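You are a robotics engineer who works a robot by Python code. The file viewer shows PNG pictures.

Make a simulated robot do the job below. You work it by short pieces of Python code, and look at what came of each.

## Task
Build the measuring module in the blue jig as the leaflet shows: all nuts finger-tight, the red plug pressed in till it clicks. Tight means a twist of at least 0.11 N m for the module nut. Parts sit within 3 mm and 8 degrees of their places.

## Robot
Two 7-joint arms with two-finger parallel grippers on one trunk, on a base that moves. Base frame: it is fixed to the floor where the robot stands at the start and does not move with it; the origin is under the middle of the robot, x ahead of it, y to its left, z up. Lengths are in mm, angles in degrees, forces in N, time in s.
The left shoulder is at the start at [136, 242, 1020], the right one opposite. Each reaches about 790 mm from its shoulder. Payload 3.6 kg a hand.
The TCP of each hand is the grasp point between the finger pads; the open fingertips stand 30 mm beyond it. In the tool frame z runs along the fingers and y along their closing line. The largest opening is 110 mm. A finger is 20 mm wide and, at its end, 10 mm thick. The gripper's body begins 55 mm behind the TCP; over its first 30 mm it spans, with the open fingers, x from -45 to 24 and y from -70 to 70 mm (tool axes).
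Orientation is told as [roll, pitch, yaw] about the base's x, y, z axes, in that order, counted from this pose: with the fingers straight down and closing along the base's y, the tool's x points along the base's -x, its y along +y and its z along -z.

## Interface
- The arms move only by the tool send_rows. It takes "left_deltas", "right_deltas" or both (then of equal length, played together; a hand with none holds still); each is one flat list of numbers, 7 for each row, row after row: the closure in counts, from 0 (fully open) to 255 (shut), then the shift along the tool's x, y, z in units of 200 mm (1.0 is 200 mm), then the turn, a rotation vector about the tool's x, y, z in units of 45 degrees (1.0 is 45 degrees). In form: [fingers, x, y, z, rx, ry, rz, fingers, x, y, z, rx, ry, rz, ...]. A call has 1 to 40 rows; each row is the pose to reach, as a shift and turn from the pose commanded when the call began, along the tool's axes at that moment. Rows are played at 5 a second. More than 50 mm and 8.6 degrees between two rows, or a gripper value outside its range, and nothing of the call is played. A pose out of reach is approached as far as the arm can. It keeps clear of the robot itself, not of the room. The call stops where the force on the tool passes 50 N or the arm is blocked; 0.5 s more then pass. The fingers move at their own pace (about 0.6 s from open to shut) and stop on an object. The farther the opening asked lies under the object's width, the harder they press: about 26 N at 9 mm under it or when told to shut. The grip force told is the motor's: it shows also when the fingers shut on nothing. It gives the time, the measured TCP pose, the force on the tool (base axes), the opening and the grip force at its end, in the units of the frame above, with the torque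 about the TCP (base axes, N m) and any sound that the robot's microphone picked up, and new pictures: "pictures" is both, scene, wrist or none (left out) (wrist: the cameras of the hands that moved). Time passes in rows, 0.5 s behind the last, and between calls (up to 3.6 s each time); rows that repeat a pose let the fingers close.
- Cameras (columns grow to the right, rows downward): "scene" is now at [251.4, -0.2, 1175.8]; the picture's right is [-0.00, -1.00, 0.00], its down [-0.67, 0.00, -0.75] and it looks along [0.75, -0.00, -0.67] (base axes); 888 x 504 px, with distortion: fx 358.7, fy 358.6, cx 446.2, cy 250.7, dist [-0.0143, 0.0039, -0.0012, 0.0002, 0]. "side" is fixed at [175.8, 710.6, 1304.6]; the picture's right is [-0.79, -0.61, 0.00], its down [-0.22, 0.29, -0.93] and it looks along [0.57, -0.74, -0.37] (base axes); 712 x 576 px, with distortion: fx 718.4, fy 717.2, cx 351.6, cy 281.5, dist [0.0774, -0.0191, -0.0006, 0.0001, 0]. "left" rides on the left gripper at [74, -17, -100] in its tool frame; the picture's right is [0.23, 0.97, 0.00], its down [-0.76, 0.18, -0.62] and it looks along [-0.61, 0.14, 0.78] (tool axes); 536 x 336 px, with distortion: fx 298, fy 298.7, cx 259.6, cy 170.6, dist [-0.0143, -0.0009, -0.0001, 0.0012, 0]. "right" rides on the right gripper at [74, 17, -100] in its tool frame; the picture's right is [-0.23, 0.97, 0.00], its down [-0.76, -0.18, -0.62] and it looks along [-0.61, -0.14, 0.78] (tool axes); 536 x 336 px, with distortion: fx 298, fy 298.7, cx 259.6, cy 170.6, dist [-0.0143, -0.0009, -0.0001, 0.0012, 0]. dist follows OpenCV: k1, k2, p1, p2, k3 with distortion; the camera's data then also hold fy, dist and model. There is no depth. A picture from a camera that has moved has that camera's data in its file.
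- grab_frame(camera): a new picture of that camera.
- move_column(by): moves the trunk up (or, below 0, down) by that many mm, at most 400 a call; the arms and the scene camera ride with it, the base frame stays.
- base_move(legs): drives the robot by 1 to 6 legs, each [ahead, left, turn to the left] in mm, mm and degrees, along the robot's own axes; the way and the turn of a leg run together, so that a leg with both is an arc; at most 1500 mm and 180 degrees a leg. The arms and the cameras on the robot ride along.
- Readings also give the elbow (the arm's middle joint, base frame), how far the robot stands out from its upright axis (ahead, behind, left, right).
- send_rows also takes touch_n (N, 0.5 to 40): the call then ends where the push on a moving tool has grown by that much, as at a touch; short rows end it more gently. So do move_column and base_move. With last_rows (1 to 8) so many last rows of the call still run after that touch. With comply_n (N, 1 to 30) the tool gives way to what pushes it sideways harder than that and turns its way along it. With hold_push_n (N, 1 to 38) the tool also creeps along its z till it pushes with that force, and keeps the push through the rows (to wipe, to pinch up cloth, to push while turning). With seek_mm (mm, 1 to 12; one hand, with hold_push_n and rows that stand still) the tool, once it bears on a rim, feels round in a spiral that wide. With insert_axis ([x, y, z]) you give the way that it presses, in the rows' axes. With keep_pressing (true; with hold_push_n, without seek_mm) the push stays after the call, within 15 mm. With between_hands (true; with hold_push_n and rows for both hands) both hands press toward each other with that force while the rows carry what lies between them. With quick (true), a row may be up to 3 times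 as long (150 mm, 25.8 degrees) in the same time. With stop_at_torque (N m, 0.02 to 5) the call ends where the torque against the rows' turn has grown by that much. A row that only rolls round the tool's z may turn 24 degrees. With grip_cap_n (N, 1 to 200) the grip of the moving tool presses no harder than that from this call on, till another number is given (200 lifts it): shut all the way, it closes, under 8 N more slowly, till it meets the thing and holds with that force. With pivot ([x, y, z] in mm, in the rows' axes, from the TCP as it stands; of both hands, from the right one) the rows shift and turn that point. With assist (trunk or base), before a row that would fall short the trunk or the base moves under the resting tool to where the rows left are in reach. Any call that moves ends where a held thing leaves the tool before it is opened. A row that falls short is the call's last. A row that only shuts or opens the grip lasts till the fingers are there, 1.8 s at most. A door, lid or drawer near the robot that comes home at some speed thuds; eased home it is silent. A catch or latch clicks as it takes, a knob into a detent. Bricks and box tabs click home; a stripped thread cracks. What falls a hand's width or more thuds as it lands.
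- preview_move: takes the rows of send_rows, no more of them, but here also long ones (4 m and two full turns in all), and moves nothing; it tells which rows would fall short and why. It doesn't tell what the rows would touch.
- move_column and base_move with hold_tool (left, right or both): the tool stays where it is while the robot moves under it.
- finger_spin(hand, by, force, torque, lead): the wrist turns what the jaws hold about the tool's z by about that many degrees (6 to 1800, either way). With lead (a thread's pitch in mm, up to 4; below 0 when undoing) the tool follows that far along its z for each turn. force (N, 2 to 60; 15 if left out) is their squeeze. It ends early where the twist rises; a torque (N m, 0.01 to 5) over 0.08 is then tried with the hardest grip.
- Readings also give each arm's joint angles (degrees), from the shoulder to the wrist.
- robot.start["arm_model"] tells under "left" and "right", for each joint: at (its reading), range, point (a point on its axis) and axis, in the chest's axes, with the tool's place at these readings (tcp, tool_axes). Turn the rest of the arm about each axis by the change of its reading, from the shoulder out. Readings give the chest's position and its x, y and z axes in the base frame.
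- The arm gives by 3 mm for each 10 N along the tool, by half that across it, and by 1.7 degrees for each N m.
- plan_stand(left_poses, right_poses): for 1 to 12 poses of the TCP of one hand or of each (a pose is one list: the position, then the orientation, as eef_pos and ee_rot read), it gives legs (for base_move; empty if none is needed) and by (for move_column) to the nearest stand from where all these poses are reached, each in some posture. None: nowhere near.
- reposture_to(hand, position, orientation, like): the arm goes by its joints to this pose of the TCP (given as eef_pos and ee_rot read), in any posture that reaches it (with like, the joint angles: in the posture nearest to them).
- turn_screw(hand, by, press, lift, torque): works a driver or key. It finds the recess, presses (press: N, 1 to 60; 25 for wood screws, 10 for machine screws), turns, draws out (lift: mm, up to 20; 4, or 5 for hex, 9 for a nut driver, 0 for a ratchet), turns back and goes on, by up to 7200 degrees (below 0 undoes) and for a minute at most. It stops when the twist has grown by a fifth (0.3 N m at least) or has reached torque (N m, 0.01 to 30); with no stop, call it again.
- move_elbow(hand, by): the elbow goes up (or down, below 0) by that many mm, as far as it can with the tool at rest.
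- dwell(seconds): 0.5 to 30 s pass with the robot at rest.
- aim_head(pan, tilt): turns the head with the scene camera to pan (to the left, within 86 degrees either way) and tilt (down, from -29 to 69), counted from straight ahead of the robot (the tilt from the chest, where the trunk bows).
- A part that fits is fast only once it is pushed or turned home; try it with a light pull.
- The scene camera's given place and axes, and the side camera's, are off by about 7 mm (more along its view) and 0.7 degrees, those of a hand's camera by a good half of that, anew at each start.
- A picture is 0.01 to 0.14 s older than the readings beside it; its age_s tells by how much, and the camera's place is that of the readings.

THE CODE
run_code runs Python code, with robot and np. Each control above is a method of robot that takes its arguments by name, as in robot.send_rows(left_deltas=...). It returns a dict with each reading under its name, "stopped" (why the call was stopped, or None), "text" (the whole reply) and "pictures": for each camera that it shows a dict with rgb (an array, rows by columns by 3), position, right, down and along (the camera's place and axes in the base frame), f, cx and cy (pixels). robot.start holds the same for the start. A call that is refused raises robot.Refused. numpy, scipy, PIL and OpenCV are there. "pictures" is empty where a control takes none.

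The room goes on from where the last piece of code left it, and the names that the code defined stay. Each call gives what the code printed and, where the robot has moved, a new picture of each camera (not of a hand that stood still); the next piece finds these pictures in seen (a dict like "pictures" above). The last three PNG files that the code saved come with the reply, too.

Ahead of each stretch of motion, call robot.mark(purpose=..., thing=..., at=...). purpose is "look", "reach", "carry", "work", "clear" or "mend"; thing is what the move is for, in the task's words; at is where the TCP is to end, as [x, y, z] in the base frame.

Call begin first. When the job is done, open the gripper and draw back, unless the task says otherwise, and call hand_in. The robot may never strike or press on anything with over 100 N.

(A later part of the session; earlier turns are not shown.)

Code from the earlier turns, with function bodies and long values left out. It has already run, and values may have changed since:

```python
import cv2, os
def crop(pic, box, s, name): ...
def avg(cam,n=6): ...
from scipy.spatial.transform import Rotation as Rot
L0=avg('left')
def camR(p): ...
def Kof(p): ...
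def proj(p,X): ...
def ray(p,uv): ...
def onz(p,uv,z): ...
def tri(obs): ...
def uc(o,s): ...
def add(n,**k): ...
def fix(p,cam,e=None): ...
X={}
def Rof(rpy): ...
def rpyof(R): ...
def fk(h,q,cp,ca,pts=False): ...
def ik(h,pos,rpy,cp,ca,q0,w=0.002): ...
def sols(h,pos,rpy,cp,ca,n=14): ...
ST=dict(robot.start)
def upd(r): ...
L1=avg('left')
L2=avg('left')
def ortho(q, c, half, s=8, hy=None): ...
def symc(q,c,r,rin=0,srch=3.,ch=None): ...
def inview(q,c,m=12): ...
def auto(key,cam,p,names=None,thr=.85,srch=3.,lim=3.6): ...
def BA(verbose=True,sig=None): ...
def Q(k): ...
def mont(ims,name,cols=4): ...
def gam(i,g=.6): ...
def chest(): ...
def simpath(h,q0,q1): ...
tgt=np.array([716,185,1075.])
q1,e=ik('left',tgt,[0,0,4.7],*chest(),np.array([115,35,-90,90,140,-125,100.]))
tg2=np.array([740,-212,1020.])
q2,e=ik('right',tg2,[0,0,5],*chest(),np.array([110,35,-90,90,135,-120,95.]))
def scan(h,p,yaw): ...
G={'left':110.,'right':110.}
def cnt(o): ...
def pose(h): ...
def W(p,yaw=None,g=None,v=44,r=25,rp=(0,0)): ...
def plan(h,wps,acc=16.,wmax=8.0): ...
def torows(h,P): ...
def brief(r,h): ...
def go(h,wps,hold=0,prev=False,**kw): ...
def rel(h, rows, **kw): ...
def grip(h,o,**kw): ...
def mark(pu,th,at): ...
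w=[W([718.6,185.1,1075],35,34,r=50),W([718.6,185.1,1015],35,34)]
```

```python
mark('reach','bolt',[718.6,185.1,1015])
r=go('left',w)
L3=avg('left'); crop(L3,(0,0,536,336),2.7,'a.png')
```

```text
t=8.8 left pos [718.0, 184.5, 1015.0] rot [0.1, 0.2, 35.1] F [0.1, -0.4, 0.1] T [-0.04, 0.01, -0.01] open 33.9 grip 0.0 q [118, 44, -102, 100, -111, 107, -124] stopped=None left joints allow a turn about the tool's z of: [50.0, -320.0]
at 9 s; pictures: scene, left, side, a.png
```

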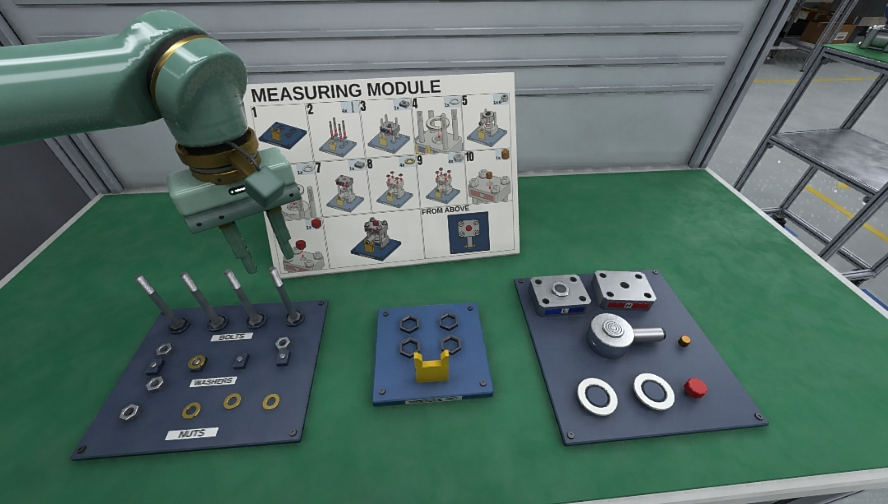

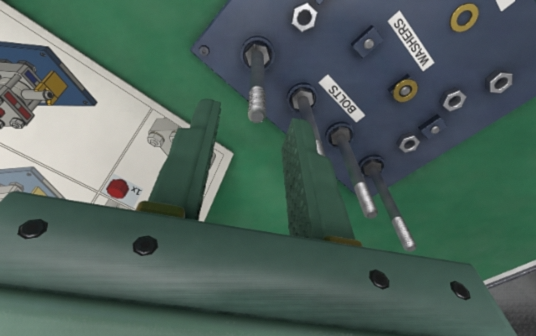

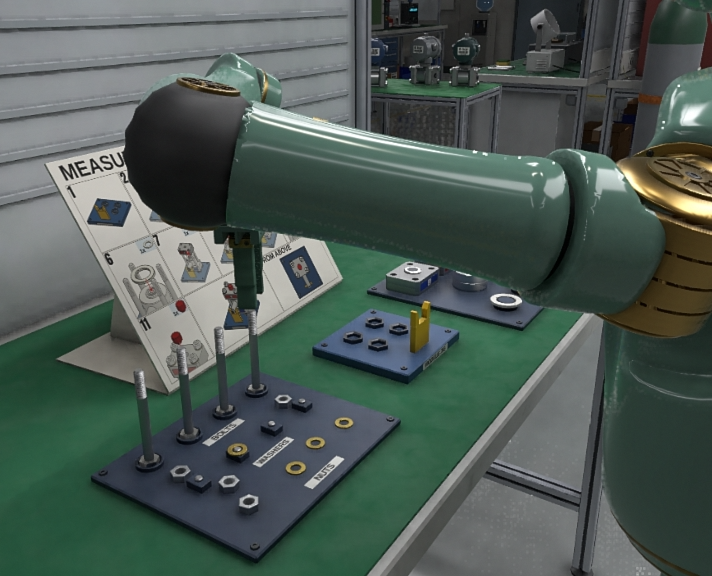

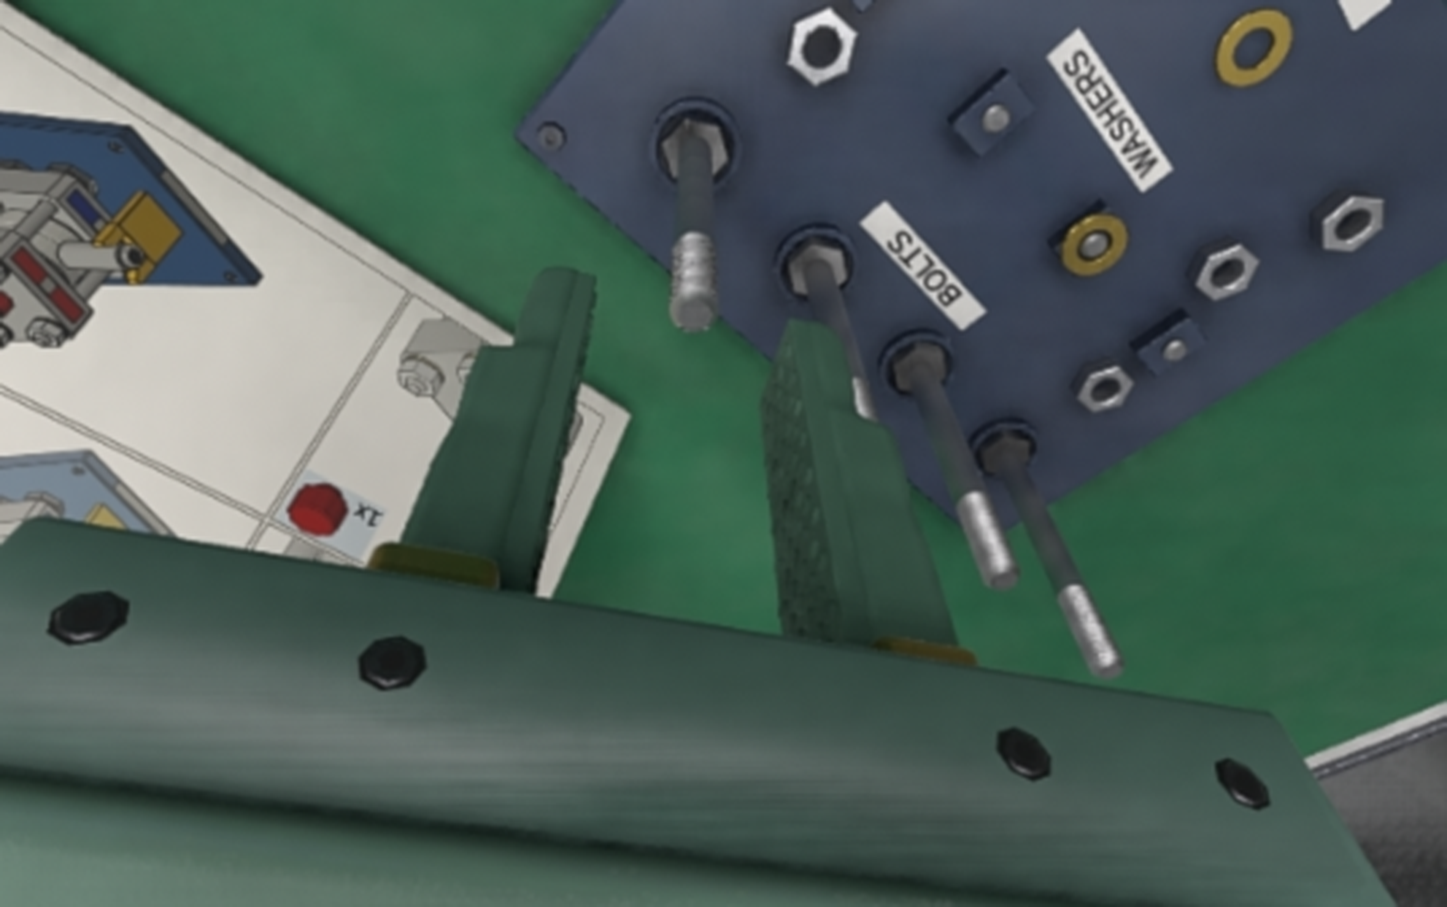

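```python
auto('L3','left',L3,names=['w1','w2','n1','n2','n3','n4'])
a=uc((0,0),2.7)
for n,v in dict(b4=(693,311),b2=(1002,578),b1=(1107,668),ltBR=(550,136),p3=(995,118),p1=(1175,349)).items():
    print(n,proj(Q('L3'),X[n])[0]-a(*v)); add(n,L3=a(*v))
BA()
print({n:X[n].round(1).tolist() for n in X if n[0] in 'bnwk'})
def hexov(im,c0,half,s,c,af,ang,col=(255,0,0)):
    im=im.copy()
    for k in range(6):
        t=np.radians(ang+60*k); p=np.array(c[:2])+af/np.sqrt(3)*np.array([np.cos(t),np.sin(t)])
        cv2.circle(im,(int(round((c0[1]+half-p[1])*s-.5)),int(round((c0[0]+half-p[0])*s-.5))),2,col,-1)
    return im
ims=[]
for b in('b1','b2','b3','b4'):
    c=np.r_[X[b][:2],872.5]; ims.append(hexov(gam(ortho(Q('L3'),c,16,11)),c,16,11,c,17,4.7))
for b in('n1','n2','n3','n4'):
    c=X[b]; ims.append(hexov(gam(ortho(Q('L3'),c,16,11)),c,16,11,c,17,4.7))
for b in('kBL','kBR','kFL','kFR'):
    c=X[b]; ims.append(hexov(gam(ortho(Q('S2'),c,16,11)),c,16,11,c,24,4.7))
mont(ims,'a.png')
```

```text
L3 w1[-0.1, 1.3]0.76X w2[-0.1, 1.1]0.95 n1[-0.1, 1.3]0.90 n2[0.1, 1.3]0.91 n3[-0.1, 1.4]0.86 n4[0.6, 1.0]0.92
b4 [ 0.4  -2.84]
b2 [-0.07 -3.18]
b1 [-0.57 -2.32]
ltBR [ 0.63 -0.98]
p3 [ 0.4  -1.03]
p1 [-0.07 -0.53]
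S rms 0.16 [-0.   -0.04  0.06 -0.01 -0.01 -0.  ] []
D rms 0.2 [ 0.01 -0.01 -0.   -0.01  0.    0.01] [('b2', [-0.3, -1.3])]
L rms 0.24 [-0.05  0.09 -0.1  -0.04 -0.04 -0.11] []
R rms 0.26 [ 0.    0.04 -0.07 -0.05  0.02 -0.02] []
S1 rms 0.05 [-0.    0.02 -0.02 -0.02  0.    0.  ] []
S2 rms 0.15 [ 0.01  0.03 -0.05  0.02  0.01 -0.  ] []
L1 rms 0.05 [ 0.05 -0.04  0.    0.03  0.03  0.01] []
L2 rms 0.05 [ 0.04  0.04 -0.01 -0.02  0.02  0.02] []
R1 rms 0.09 [ 0.06 -0.05  0.23  0.03 -0.    0.01] []
R2 rms 0.11 [-0.06  0.03 -0.12  0.01 -0.02  0.03] []
L3 rms 0.2 [-0.01 -0.11  0.1   0.01  0.    0.04] []
{'scene': array([ 1.03,  2.22, -0.62, -0.48,  0.13, -0.05]), 'side': array([ 3.5 , -3.15, -1.81, -0.31,  0.14,  0.33]), 'left': array([ 2.31, -1.55, -1.31, -0.44,  0.22, -0.38]), 'right': array([ 0.54,  2.06,  3.96, -0.17, -0.12,  0.25])}
{'b1': [704.8, 350.4, 973.5], 'b2': [709.2, 295.7, 973.3], 'b3': [713.5, 240.5, 973.4], 'b4': [718.3, 185.4, 973.5], 'n1': [577.6, 338.1, 875.5], 'n2': [613.5, 328.7, 875.6], 'n3': [663.0, 345.7, 875.6], 'n4': [673.8, 187.3, 875.6], 'w1': [642.7, 289.8, 877.4], 'w2': [582.2, 269.1, 869.8], 'w3': [594.0, 224.8, 869.8], 'w4': [593.5, 176.7, 869.8], 'kBL': [704.2, 14.8, 878.7], 'kBR': [708.6, -41.2, 878.6], 'kFL': [665.3, 11.6, 878.6], 'kFR': [669.7, -44.6, 878.6]}
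at 9 s; pictures: a.png
```

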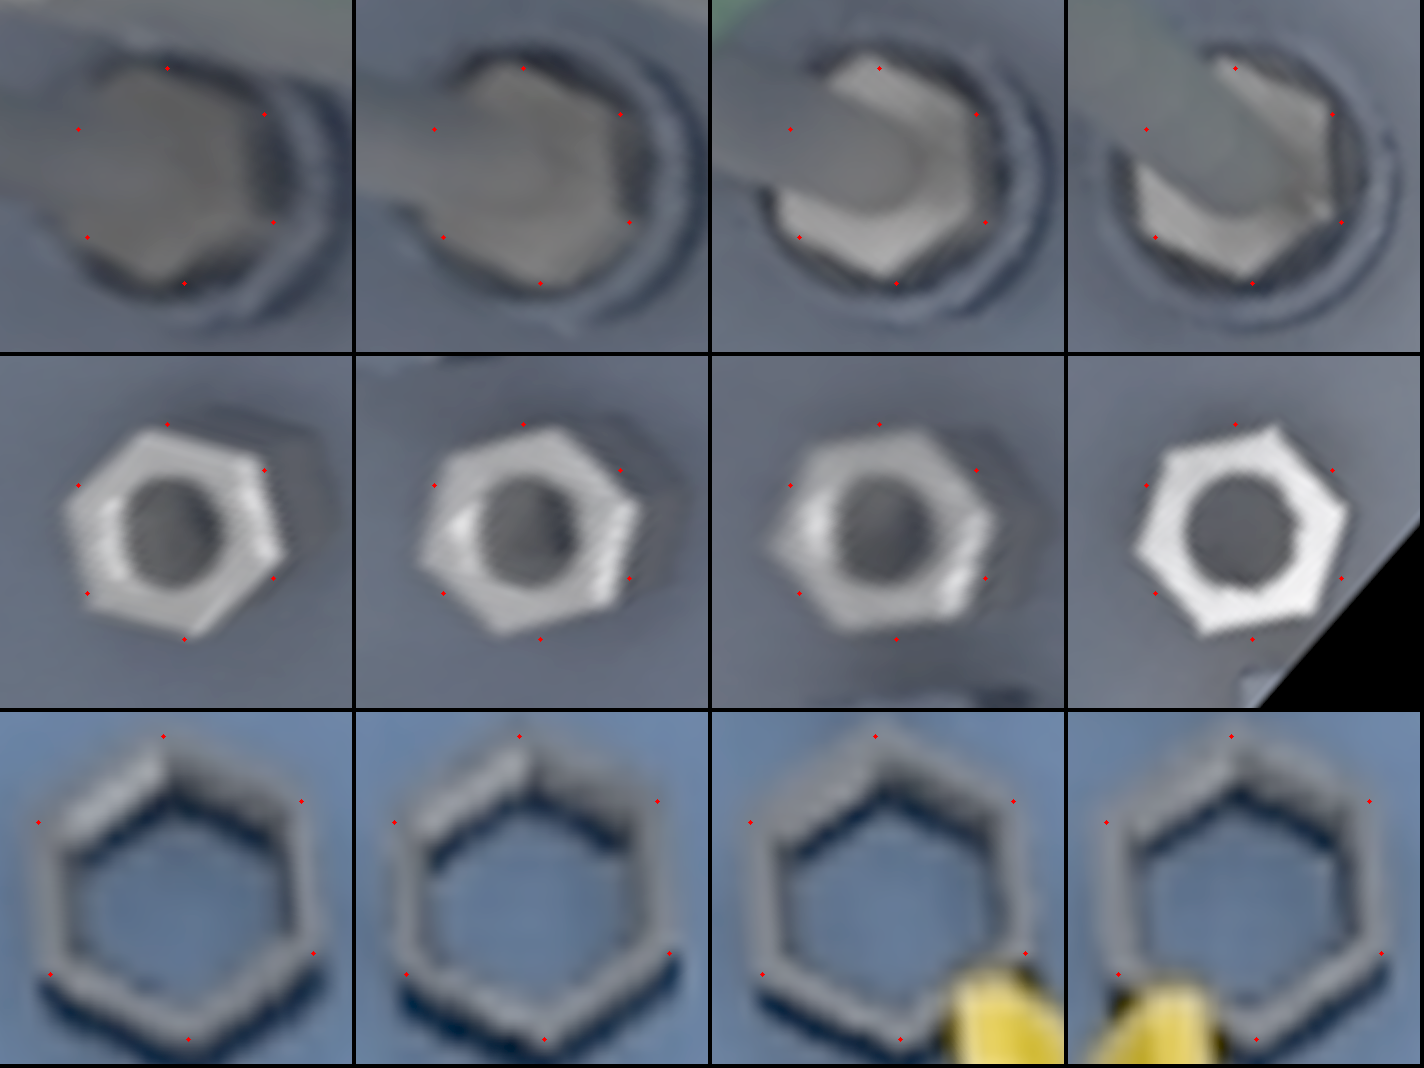

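```python
p=np.r_[X['b4'][:2],968]
mark('reach','bolt',p)
r=go('left',[W(p,35,30,v=25)])
r=grip('left',0)
L4=avg('left',3)
k=np.r_[X['kBR'][:2],989]
mark('carry','bolt',k)
r=go('left',[W(p+[0,0,40],35,r=25,v=25),W(k+[0,0,19],36.5,r=18),W(k,36.5,v=15)])
L5=avg('left'); crop(L5,(130,0,400,170),5,'a.png'); crop(L4,(130,0,400,170),5,'b.png')
```

```text
t=10.4 left pos [718.2, 187.6, 967.0] rot [0.1, -0.1, 35.1] F [-0.1, -0.8, 0.2] T [-0.05, 0.0, 0.0] open 30.2 grip 0.1 q [113, 45, -103, 102, -114, 101, -120] stopped=None left joints allow a turn about the tool's z of: [50.0, -320.0]
t=11.0 left pos [718.7, 185.9, 968.0] rot [0.1, -0.1, 35.1] F [0.0, -1.0, 0.8] T [0.02, 0.01, -0.01] open 8.6 grip 25.8 q [113, 45, -103, 102, -114, 101, -120] stopped=None left joints allow a turn about the tool's z of: [50.0, -320.0]
t=13.3 left pos [706.9, -40.9, 989.4] rot [-0.1, 0.0, 36.3] F [0.5, -0.3, -1.0] T [-0.02, 0.0, 0.02] open 8.6 grip 25.9 q [111, 10, -97, 85, -111, 103, -101] stopped=None left joints allow a turn about the tool's z of: [70.0, -300.0]
at 13 s; pictures: scene, left, side, a.png, b.png
```

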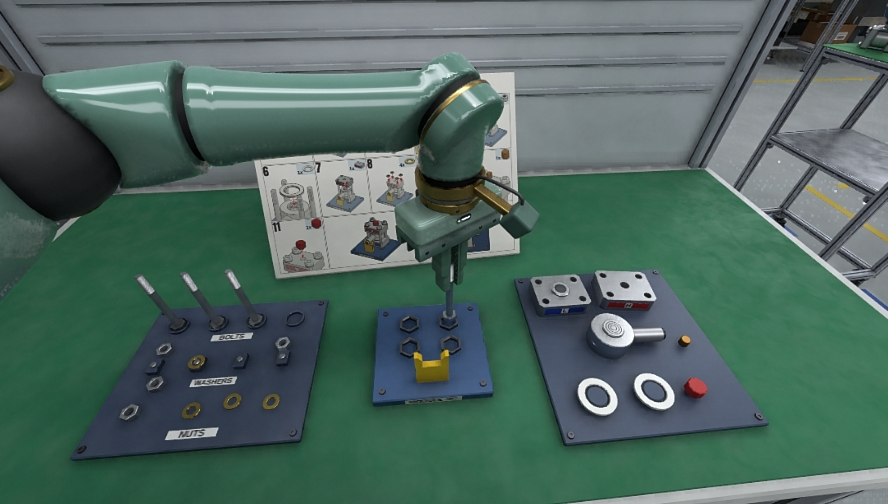

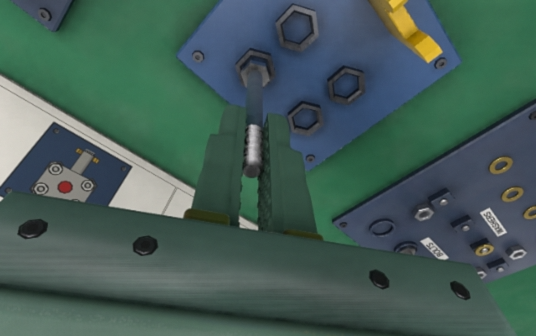

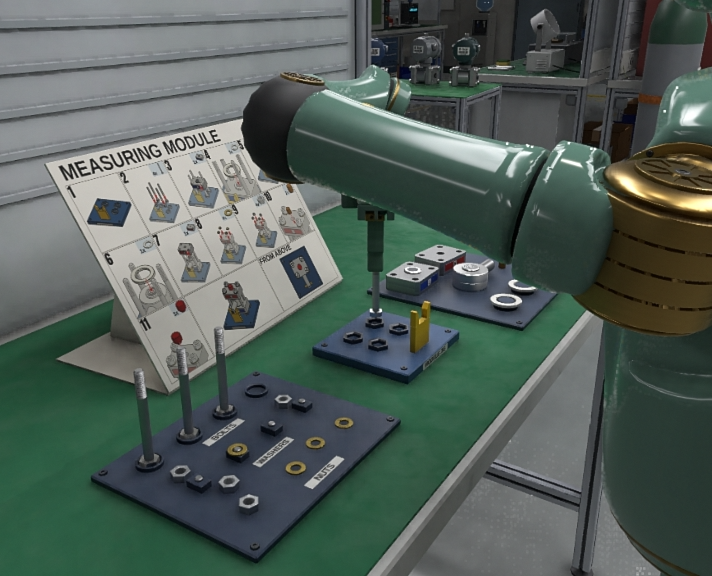

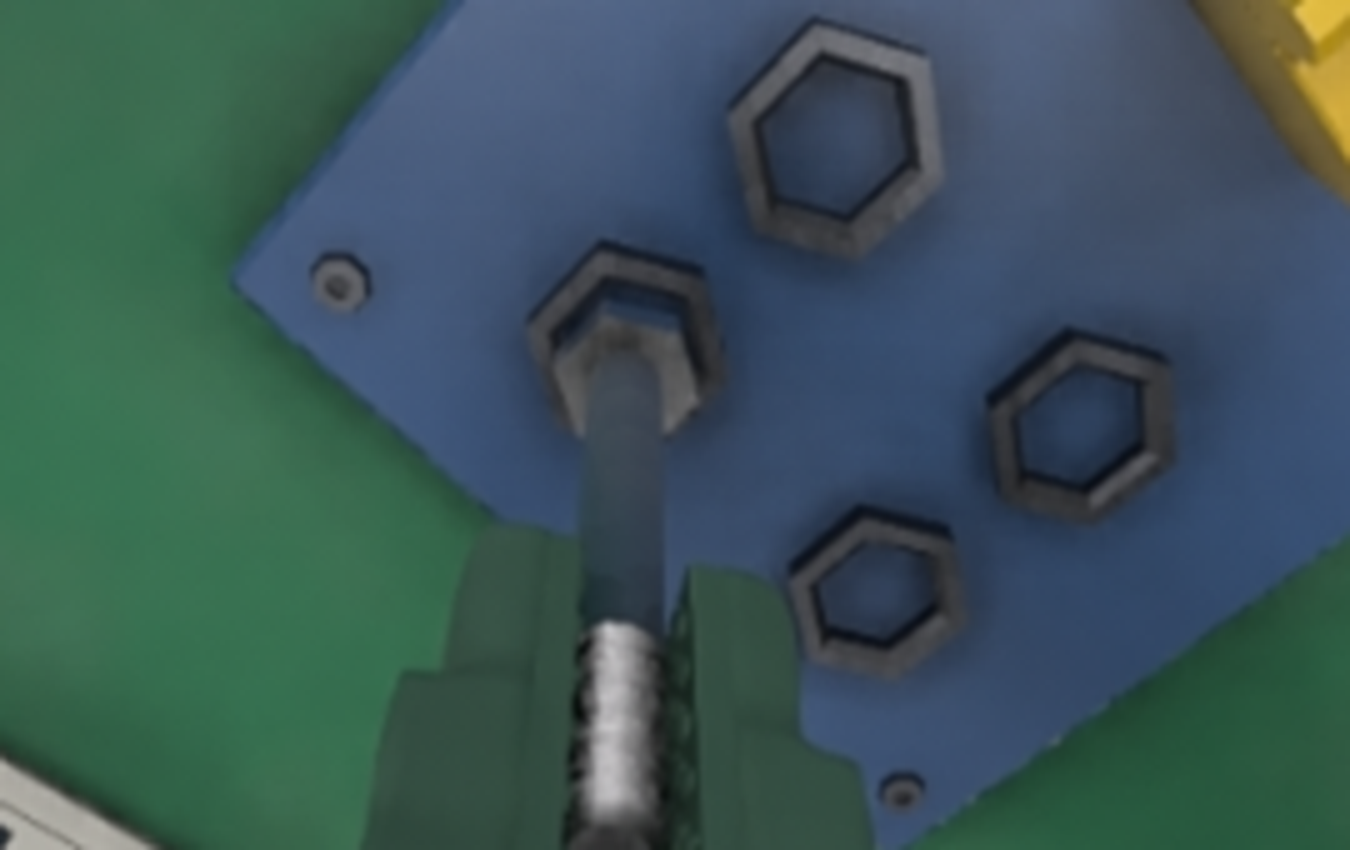

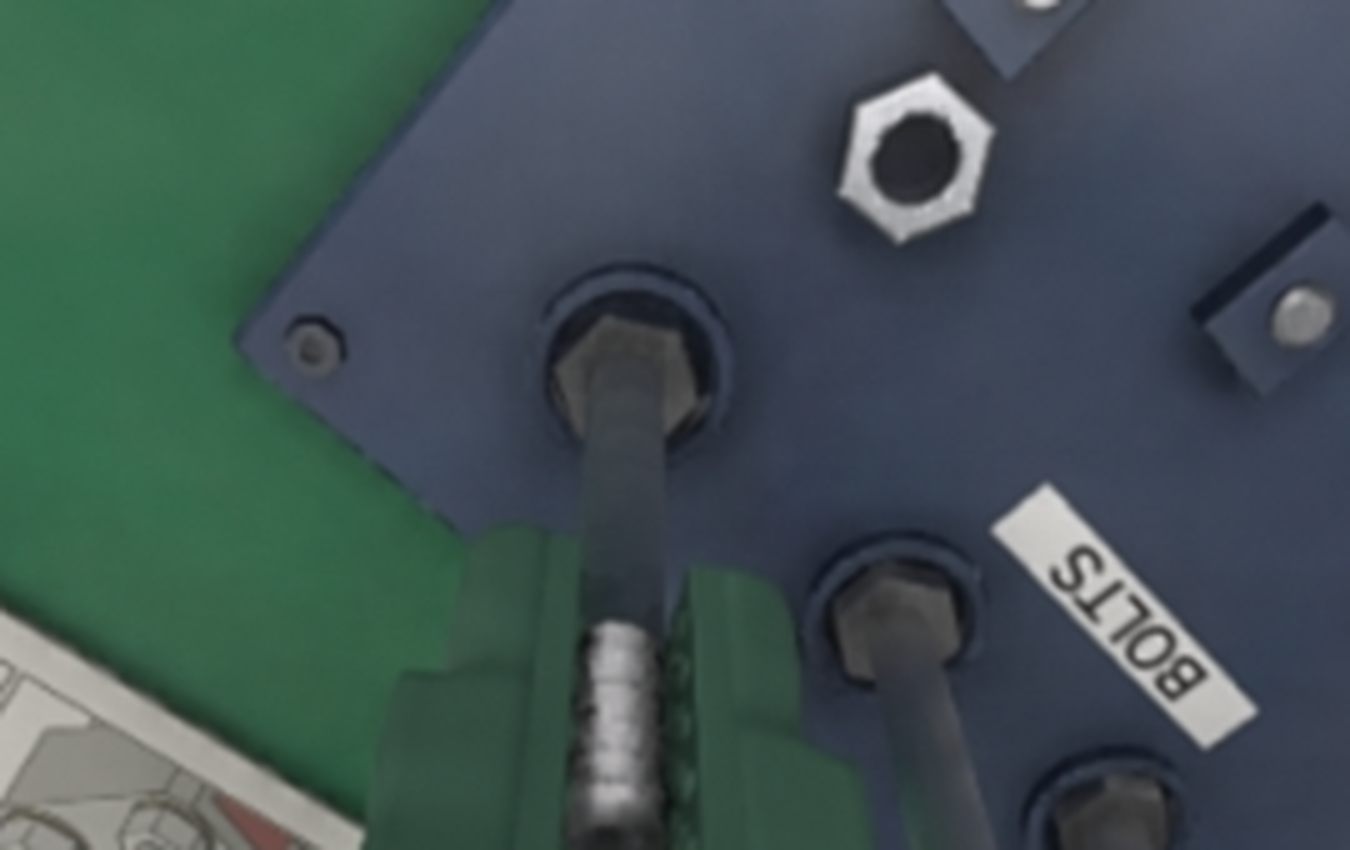

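```python
r=robot.grab_frame(camera='left'); print(r['text']); print(r.keys())
def toolof(p,h):
    # tool pose implied by the camera data
    off=np.array([74,-17 if h=='left' else 17,-100.]); C0=camR(robot.start['pictures'][h]); R00=Rof(robot.start[h+'_ee_rot'])
    Ct=C0@R00; offt=R00.T@(robot.start['pictures'][h]['position']-np.array(robot.start[h+'_eef_pos']))
    R=camR(p).T@Ct; return p['position']-R@offt,rpyof(R),offt
for p in (L0,L1,L2,L3,L4,L5,r['pictures']['left'],seen['left']): print(*toolof(p,'left'),p['age_s'])
```

```text
taken
dict_keys(['stopped', 'text', 'taken', 'pictures'])
[ 309.6  160.6 1214.7] [-0.2  0.1  0.1] [  74.6   -16.32 -101.01] 0.022
[ 311.46  160.24 1333.88] [-0.34  0.01  0.08] [  74.6   -16.32 -101.01] 0.044
[ 518.4   124.94 1335.22] [-0.33  0.06 -0.01] [  74.6   -16.32 -101.01] 0.018
[ 720.69  184.56 1015.99] [ 0.01  0.31 35.1 ] [  74.6   -16.32 -101.01] 0.042
[720.18 186.88 967.96] [-0.09 -0.08 35.08] [  74.6   -16.32 -101.01] 0.045
[710.56 -40.03 986.92] [-0.3   0.06 36.23] [  74.6   -16.32 -101.01] 0.031
[710.56 -40.03 986.92] [-0.3   0.06 36.23] [  74.6   -16.32 -101.01] 0.031
[710.56 -40.03 986.92] [-0.3   0.06 36.23] [  74.6   -16.32 -101.01] 0.031
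at 13 s; pictures: none, as the robot has not moved
```

```python
a=uc((130,0),5)
auto('L4','left',L4,names=['w1','w2','n1','n2','n3','n4'],thr=.88)
auto('L5','left',L5,names=['w2','w3','w4','n4'],thr=.88)
for n,v in dict(ltBR=(315,349),p3=(1303,315)).items(): print(n,proj(Q('L4'),X[n])[0]-a(*v)); add(n,L4=a(*v))
for n,v in dict(jBR=(340,284),jBL=(902,793)).items(): print(n,proj(Q('L5'),X[n])[0]-a(*v)); add(n,L5=a(*v))
q=Q('L5')
for n,vs in dict(kFR=[(818,22),(925,56),(943,177),(858,260),(748,228),(730,110)],kFL=[(1077,344),(1168,365),(1175,460),(1090,523),(1000,503),(992,408)],kBL=[(866,519),(953,537),(966,617),(890,681),(803,662),(792,582)]).items():
    Pp=onz(q,[a(*v) for v in vs],X[n][2]); c=Pp.mean(0); print(n,c-X[n],np.hypot(*(Pp-c)[:,:2].T),np.degrees(np.arctan2((Pp-c)[:,1],(Pp-c)[:,0]))%60); add(n,L5=proj(q,c)[0])
BA()
print({n:X[n].round(1).tolist() for n in X if n[0] in 'bnwk'})
OFF={'left':np.array([74,-17,-100.]),'right':np.array([74,17,-100.])}
CT={}
for h,sg in(('left',1),('right',-1)):
    CT[h]=camR(robot.start['pictures'][h])@Rof(robot.start[h+'_ee_rot']); print(h,np.round(CT[h],4).tolist())
Sn=avg('scene'); Dn=avg('side')
crop(Sn,(410,230,490,340),10,'a.png'); crop(Dn,(340,220,420,340),10,'b.png')
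```

```text
L4 w1[-0.9, 1.2]0.74X w2[-0.6, 1.0]0.90 n2[-0.6, 1.1]0.80X n3[-0.7, 1.3]0.82X n4[-0.7, 1.0]0.90
L5 w3[1.5, -0.1]0.74X w4[1.6, -0.1]0.74X n4[1.0, 0.0]0.84X
ltBR [-2.18 -0.61]
p3 [-1.89 -0.31]
jBR [-0.98 -1.77]
jBL [ 0.25 -0.53]
kFR [ 1.27  1.05 -0.  ] [14.73 14.74 14.89 15.2  15.31 14.72] [3.41 5.32 4.56 5.26 2.93 3.26]
kFL [1.23 0.7  0.  ] [14.01 14.73 14.82 14.43 15.15 14.66] [3.65 6.04 5.25 4.12 4.88 3.22]
kBL [ 1.24  0.81 -0.  ] [14.55 15.36 14.61 15.21 15.84 14.27] [2.48 6.76 8.83 2.74 4.91 6.02]
S rms 0.16 [ 0.05 -0.05  0.03 -0.01 -0.01 -0.  ] []
D rms 0.2 [ 0.02 -0.01 -0.   -0.01  0.    0.  ] [('b2', [-0.4, -1.3])]
L rms 0.25 [-0.07  0.08 -0.09 -0.03 -0.05 -0.11] []
R rms 0.26 [-0.01  0.05 -0.07 -0.06  0.01 -0.02] []
S1 rms 0.05 [ 0.02  0.02 -0.02 -0.02  0.02  0.  ] []
S2 rms 0.15 [-0.07  0.04 -0.01  0.02 -0.01 -0.  ] []
L1 rms 0.05 [ 0.04 -0.05  0.    0.04  0.03  0.  ] []
L2 rms 0.05 [ 0.05  0.03  0.03 -0.02  0.05  0.02] []
R1 rms 0.09 [ 0.04 -0.05  0.23  0.03 -0.01  0.  ] []
R2 rms 0.1 [-0.02  0.02 -0.12  0.01  0.    0.03] []
L3 rms 0.21 [ 0.27  0.01  0.33 -0.03  0.03  0.05] []
L4 rms 0.1 [-0.38  0.05 -0.01 -0.01 -0.07 -0.01] []
L5 rms 0.16 [ 0.08 -0.13 -0.23  0.03  0.03 -0.  ] []
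{'scene': array([ 0.65,  1.98, -0.06, -0.49,  0.03, -0.13]), 'side': array([ 4.47, -2.87, -2.03, -0.32,  0.02,  0.27]), 'left': array([ 2.58, -1.17, -1.  , -0.41,  0.3 , -0.47]), 'right': array([ 1.05,  2.23,  4.57, -0.18, -0.03,  0.16])}
{'b1': [704.3, 351.5, 973.4], 'b2': [708.9, 296.9, 973.2], 'b3': [713.3, 241.7, 973.3], 'b4': [718.2, 186.6, 973.3], 'n1': [577.1, 339.0, 875.5], 'n2': [613.0, 329.6, 875.5], 'n3': [662.5, 346.8, 875.6], 'n4': [673.6, 188.4, 875.6], 'w1': [642.4, 290.9, 877.3], 'w2': [581.9, 270.0, 869.8], 'w3': [593.8, 225.7, 869.8], 'w4': [593.4, 177.7, 869.8], 'kBL': [704.7, 16.1, 878.4], 'kBR': [709.1, -39.9, 878.4], 'kFL': [665.8, 12.8, 878.4], 'kFR': [670.4, -43.2, 878.4]}
left [[0.2277, 0.9737, -0.0022], [-0.7612, 0.1766, -0.624], [-0.6072, 0.1438, 0.7814]]
right [[-0.2266, 0.974, 0.0007], [-0.761, -0.1766, -0.6243], [-0.6079, -0.142, 0.7812]]
at 13 s; pictures: a.png, b.png
```

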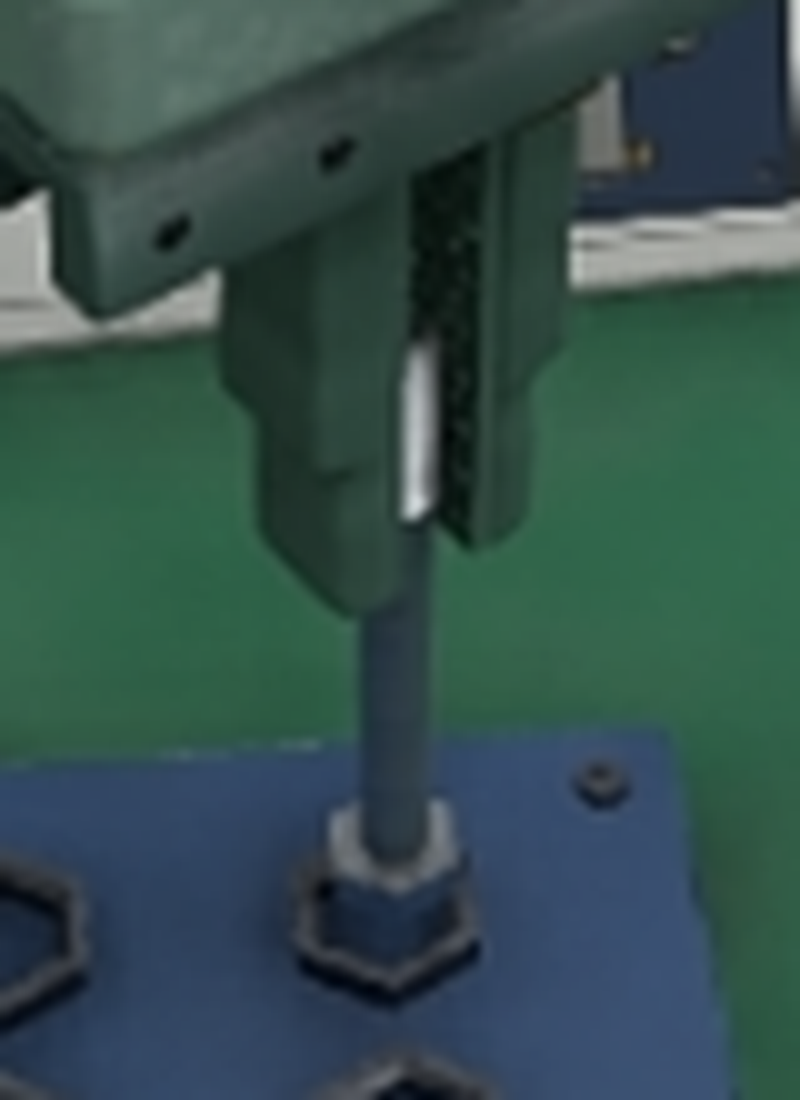

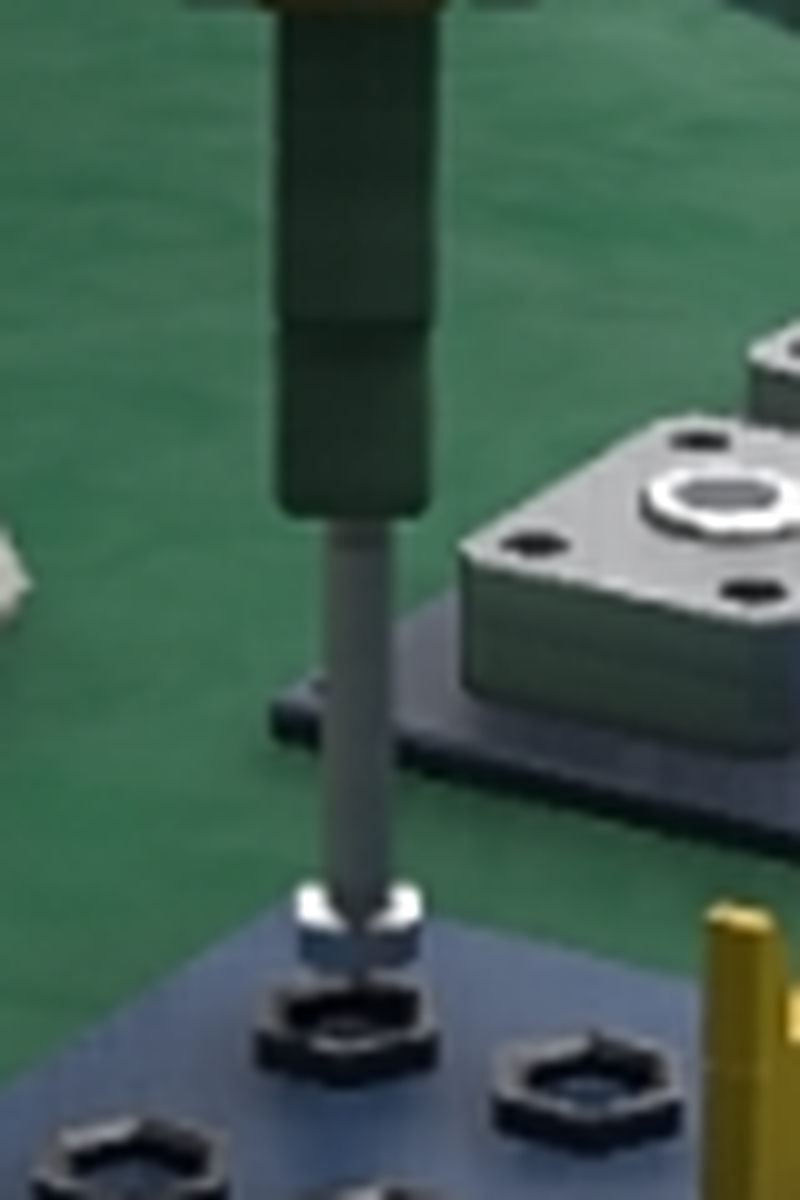

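```python
s_=uc((410,230),10); d_=uc((340,220),10)
qs=fix(Sn,'scene'); qd=fix(Dn,'side')
hd=tri([(qs,s_(394,843)),(qd,d_(359,905))]); pk=tri([(qs,s_(386,925)),(qd,d_(347,1012))]); print(hd,pk,hd[0]-pk[0])
q=Q('L5'); zz=hd[0][2]
c=np.r_[X['kBR'][:2],zz]
mont([hexov(gam(ortho(q,c,18,14)),c,18,14,c,17,4.7),hexov(gam(ortho(q,X['kBR'],18,14)),X['kBR'],18,14,X['kBR'],25.7,4.7)],'a.png',2)
```

```text
(array([707.87, -41.35, 895.29]), [array([-0.1, -0.3]), array([0.2, 0.2])]) (array([707.7 , -40.04, 878.41]), [array([-0.3, -1.1]), array([0.9, 0.8])]) [ 0.17 -1.32 16.88]
at 13 s; pictures: a.png
```

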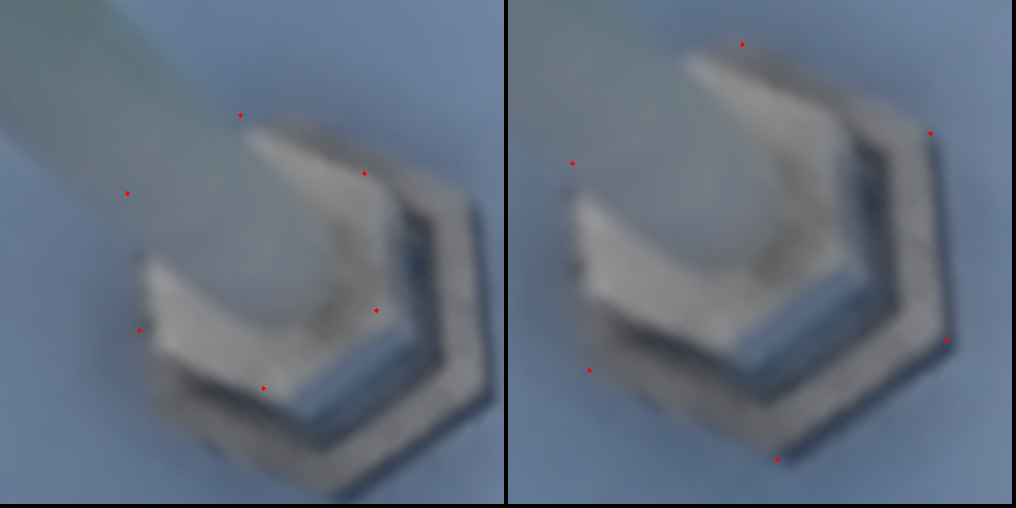

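```python
mark('carry','bolt',[709,-40,973])
d=np.array([.6,1.3,0])
r=rel('left',[(0,d+[0,0,-z]) for z in (4,8,11,13,14.5,16,17,18)],touch_n=4)
def camtcp(h):
    p=robot.grab_frame(camera=h)['pictures'][h]; R=camR(p).T@CT[h]; return p['position']-R@OFF[h],rpyof(R)
print(camtcp('left'))
Dn=avg('side',3); crop(Dn,(340,240,420,360),8,'b.png')
```

```text
t=15.5 left pos [708.8, -39.8, 973.5] rot [-0.1, 0.0, 36.3] F [-0.1, 0.4, -0.7] T [0.02, 0.05, -0.01] open 8.6 grip 26.2 q [110, 10, -98, 85, -112, 102, -101] stopped=stopped in row 8 (left hand): the force on the tool changed by as much as was asked; the commanded pose now lies on the row's line, as far along as the tool got left joints allow a turn about the tool's z of: [70.0, -300.0] stopped in row 8 (left hand): the force on the tool changed by as much as was asked; the commanded pose now lies on the row's line, as far along as the tool got
(array([710.44, -39.03, 973.62]), array([-0.18,  0.17, 36.17]))
at 15 s; pictures: scene, left, side, b.png
```

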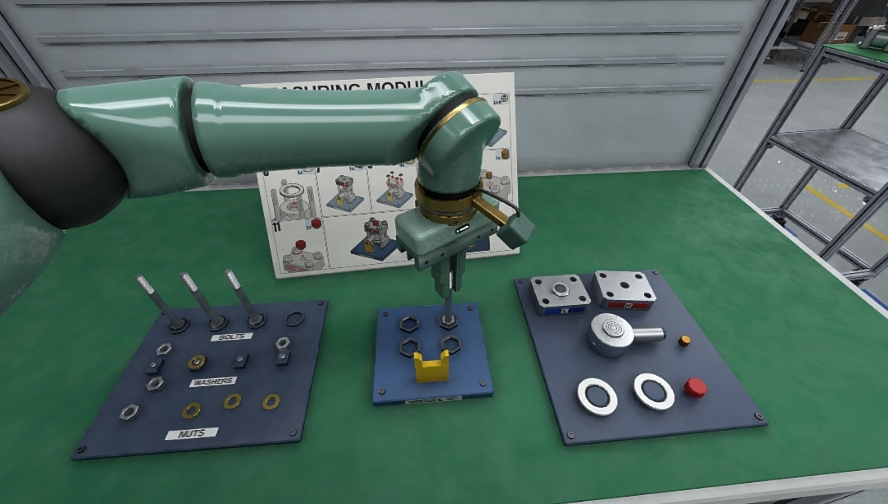

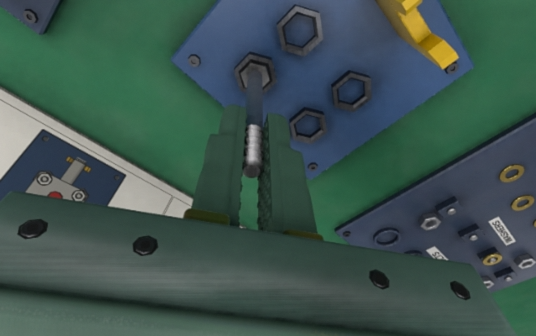

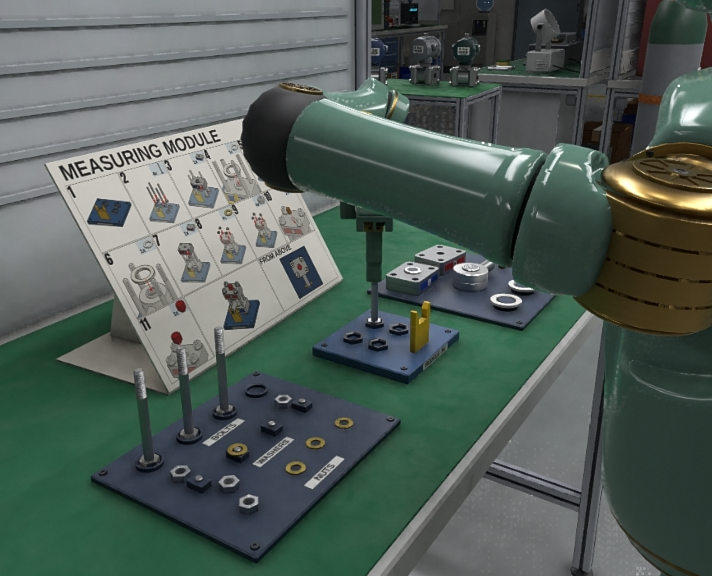

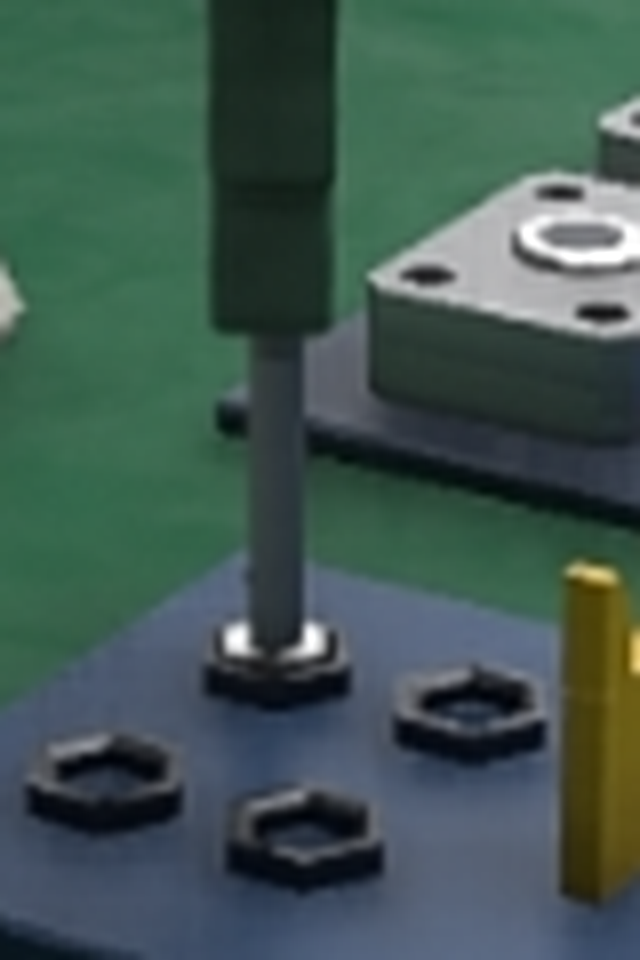

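```python
CMD={'left':[np.array([709.4,-39.3,973.5]),np.array([-.1,.05,36.3])],'right':[np.array([538,-146,1338.]),np.array([0,0,0.05])]}
def wrap(e,ref): e=np.array(e,float); e[2]+=360*np.round((ref[2]-e[2])/360); return e
def pose(h): return CMD[h][0].copy(),CMD[h][1].copy()
def meas(h):
    c=camtcp(h); ref=CMD[h][1]
    return (np.array(ST[h+'_eef_pos'])+c[0])/2,(wrap(ST[h+'_ee_rot'],ref)+wrap(c[1],ref))/2,c
def settle(h,r,p,e,gain=.3):
    CMD[h]=[np.array(p,float),np.array(e,float)]
    mp,me,c=meas(h)
    print('   cmd',CMD[h][0],'read-cmd',np.array(ST[h+'_eef_pos'])-p,'cam-cmd',c[0]-p,'rot',me-e)
    if r['stopped']: 
        CMD[h][0][2]=mp[2]
        if np.hypot(*(mp-p)[:2])>3: CMD[h][0]=mp
        if np.abs(me-e).max()>1: CMD[h][1]=me
    if np.linalg.norm(r[h+'_wrist_force'])<6 or r['stopped']:
        CMD[h][0]+=gain*(mp-CMD[h][0]); CMD[h][1]+=gain*(me-CMD[h][1])
def brief(r,h):
    extra=[l for l in r['text'].split('\n') if not l.startswith(('left_','right_','t:','trunk','robot x','stands','chest','head','left joints','right joints','stopped'))]
    print(f"t={r.get('t')} {h} pos {r[h+'_eef_pos']} rot {r[h+'_ee_rot']} F {r[h+'_wrist_force']} T {r[h+'_torque']} open {r[h+'_opening']} grip {r[h+'_grasp_force']} q {np.round(r[h+'_joint angles']).astype(int).tolist()} stopped={r['stopped']}",*extra)
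def go(h,wps,hold=0,prev=False,pre=None,**kw):
    if pre is not None: g0=G[h]; G[h]=pre
    P=plan(h,wps)
    if pre is not None: P=np.r_[[np.r_[pose(h)[0],pose(h)[1],pre]],P]
    if hold: P=np.r_[P,np.repeat(P[-1:],hold,0)]
    rows=torows(h,P)
    if prev:
        if pre is not None: G[h]=g0
        print(len(P),'rows',robot.preview_move(**{h+'_deltas':rows})['text']); return
    r=upd(robot.send_rows(**{h+'_deltas':rows},**kw)); G[h]=P[-1,6]; brief(r,h); settle(h,r,P[-1,:3],P[-1,3:6]); return r
def rel(h,rows,**kw):
    p0,e0=pose(h); R0=Rof(e0); out=[]
    for k in rows:
        dy=k[2] if len(k)>2 else 0
        out+=[cnt(k[0])]+list(R0.T@np.array(k[1],float)/200)+list(R0.T@np.array([0,0,dy])/45)
    r=upd(robot.send_rows(**{h+'_deltas':[float(x) for x in out]},**kw)); G[h]=rows[-1][0]; brief(r,h)
    settle(h,r,p0+np.array(rows[-1][1]),e0+[0,0,dy]); return r
def plan(h,wps,acc=16.,wmax=8.0):
    p0,e0=pose(h)
    K=[np.r_[p0,e0,G[h]]]
    for w in wps: K.append(np.r_[w['p'],w['rp'],K[-1][5] if w['yaw'] is None else w['yaw'],K[-1][6] if w['g'] is None else w['g']])
    K=np.array(K); L=np.linalg.norm(np.diff(K[:,:3],axis=0),axis=1)+1e-6
    pts=[K[0]]; vs=[wps[0]['v']]; cur=K[0]
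    for i,w in enumerate(wps):
        e=K[i+1]
        if i<len(wps)-1 and w['r']>0:
            a=min(w['r'],L[i]*(.95 if i==0 else .5)); b=min(w['r'],L[i+1]*(.95 if i==len(wps)-2 else .5))
            A=e+(K[i]-e)*a/L[i]; B=e+(K[i+2]-e)*b/L[i+1]
            for t in np.linspace(0,1,61)[1:]: pts.append(cur+(A-cur)*t); vs.append(w['v'])
            for t in np.linspace(0,1,41)[1:]: pts.append((1-t)**2*A+2*t*(1-t)*e+t*t*B); vs.append(min(max(14,w['r']),w['v']*(1-t)+wps[i+1]['v']*t))
            cur=B
        else:
            for t in np.linspace(0,1,61)[1:]: pts.append(cur+(e-cur)*t); vs.append(w['v'])
            cur=e
    pts=np.array(pts); vs=np.array(vs,float)
    d=np.diff(pts,axis=0); ds=np.maximum(np.linalg.norm(d[:,:3],axis=1),np.linalg.norm(d[:,3:6],axis=1)*vs[1:]/wmax)+1e-9
    v=vs.copy(); v[0]=min(v[0],4); v[-1]=min(v[-1],2.5)
    for i in range(1,len(v)): v[i]=min(v[i],np.sqrt(v[i-1]**2+2*acc*ds[i-1]))
    for i in range(len(v)-2,-1,-1): v[i]=min(v[i],np.sqrt(v[i+1]**2+2*acc*ds[i]))
    T=np.r_[0,np.cumsum(ds/((v[1:]+v[:-1])/2))]; n=max(1,int(np.ceil(T[-1])))
    return np.stack([np.interp(np.linspace(0,T[-1],n+1)[1:],T,pts[:,j]) for j in range(7)],1)
def up(h,z): p=pose(h)[0]; p[2]=z; return p
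def at(n,z,d=(0,0)): return np.r_[X[n][:2]+np.array(d),z]
mark('clear','bolt',up('left',1040))
r=grip('left',30)
mark('reach','bolt',at('b3',968))
r=go('left',[W(up('left',1045),35,r=28),W(at('b3',1045),35,r=30),W(at('b3',968),35,v=28)])
r=grip('left',0)
L6=avg('left',3)
mark('carry','bolt',at('kFR',989))
r=go('left',[W(at('b3',1008),35,r=25,v=25),W(at('kFR',1008),35,r=16),W(at('kFR',989),35,v=15)])
def checkbolt(k):
    Ln=avg('left',4); Sn=avg('scene',4); Dn=avg('side',4)
    c=at(k,X[k][2]+16.5); ims=[]
    for q in (fix(Ln,'left'),fix(Sn,'scene'),fix(Dn,'side')): ims.append(hexov(gam(ortho(q,c,18,12)),c,18,12,c,17,4.7))
    for q in (fix(Ln,'left'),fix(Sn,'scene'),fix(Dn,'side')): ims.append(hexov(gam(ortho(q,X[k],18,12)),X[k],18,12,X[k],25.7,4.7))
    mont(ims,'a.png',3)
checkbolt('kFR')
```

```text
t=16.2 left pos [708.9, -39.8, 973.4] rot [0.0, 0.1, 36.3] F [0.1, 0.0, 0.6] T [-0.04, 0.02, 0.03] open 29.9 grip 0.0 q [110, 10, -98, 85, -112, 102, -101] stopped=None
   cmd [709.4 -39.3 973.5] read-cmd [-0.5 -0.5 -0.1] cam-cmd [1.15 0.28 0.09] rot [ 0.02  0.1  -0.06]
t=19.4 left pos [712.2, 241.4, 966.8] rot [0.1, -0.2, 34.9] F [1.0, 0.7, 0.2] T [-0.02, -0.02, 0.0] open 29.9 grip 0.1 q [116, 52, -108, 104, -113, 100, -127] stopped=None
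   cmd [713.26 241.7  968.  ] read-cmd [-1.06 -0.3  -1.2 ] cam-cmd [-0.71 -1.49 -1.24] rot [ 0.04 -0.12 -0.1 ]
t=20.0 left pos [711.7, 241.4, 967.2] rot [0.1, -0.2, 34.8] F [0.9, -0.3, 0.5] T [-0.02, -0.04, 0.02] open 9.0 grip 26.1 q [116, 53, -108, 104, -113, 100, -127] stopped=None
   cmd [712.99 241.43 967.63] read-cmd [-1.29 -0.03 -0.43] cam-cmd [-0.98 -1.16 -0.52] rot [ 0.03 -0.07 -0.13]
t=22.9 left pos [672.9, -42.2, 989.9] rot [-0.3, 0.0, 35.0] F [0.2, -0.1, -0.2] T [0.0, -0.01, 0.0] open 9.0 grip 26.1 q [112, 11, -96, 94, -111, 102, -95] stopped=None
   cmd [670.44 -43.17 989.  ] read-cmd [2.46 0.97 0.9 ] cam-cmd [1.58 0.63 1.03] rot [-0.3   0.11 -0.03]
at 23 s; pictures: scene, left, side, a.png
```

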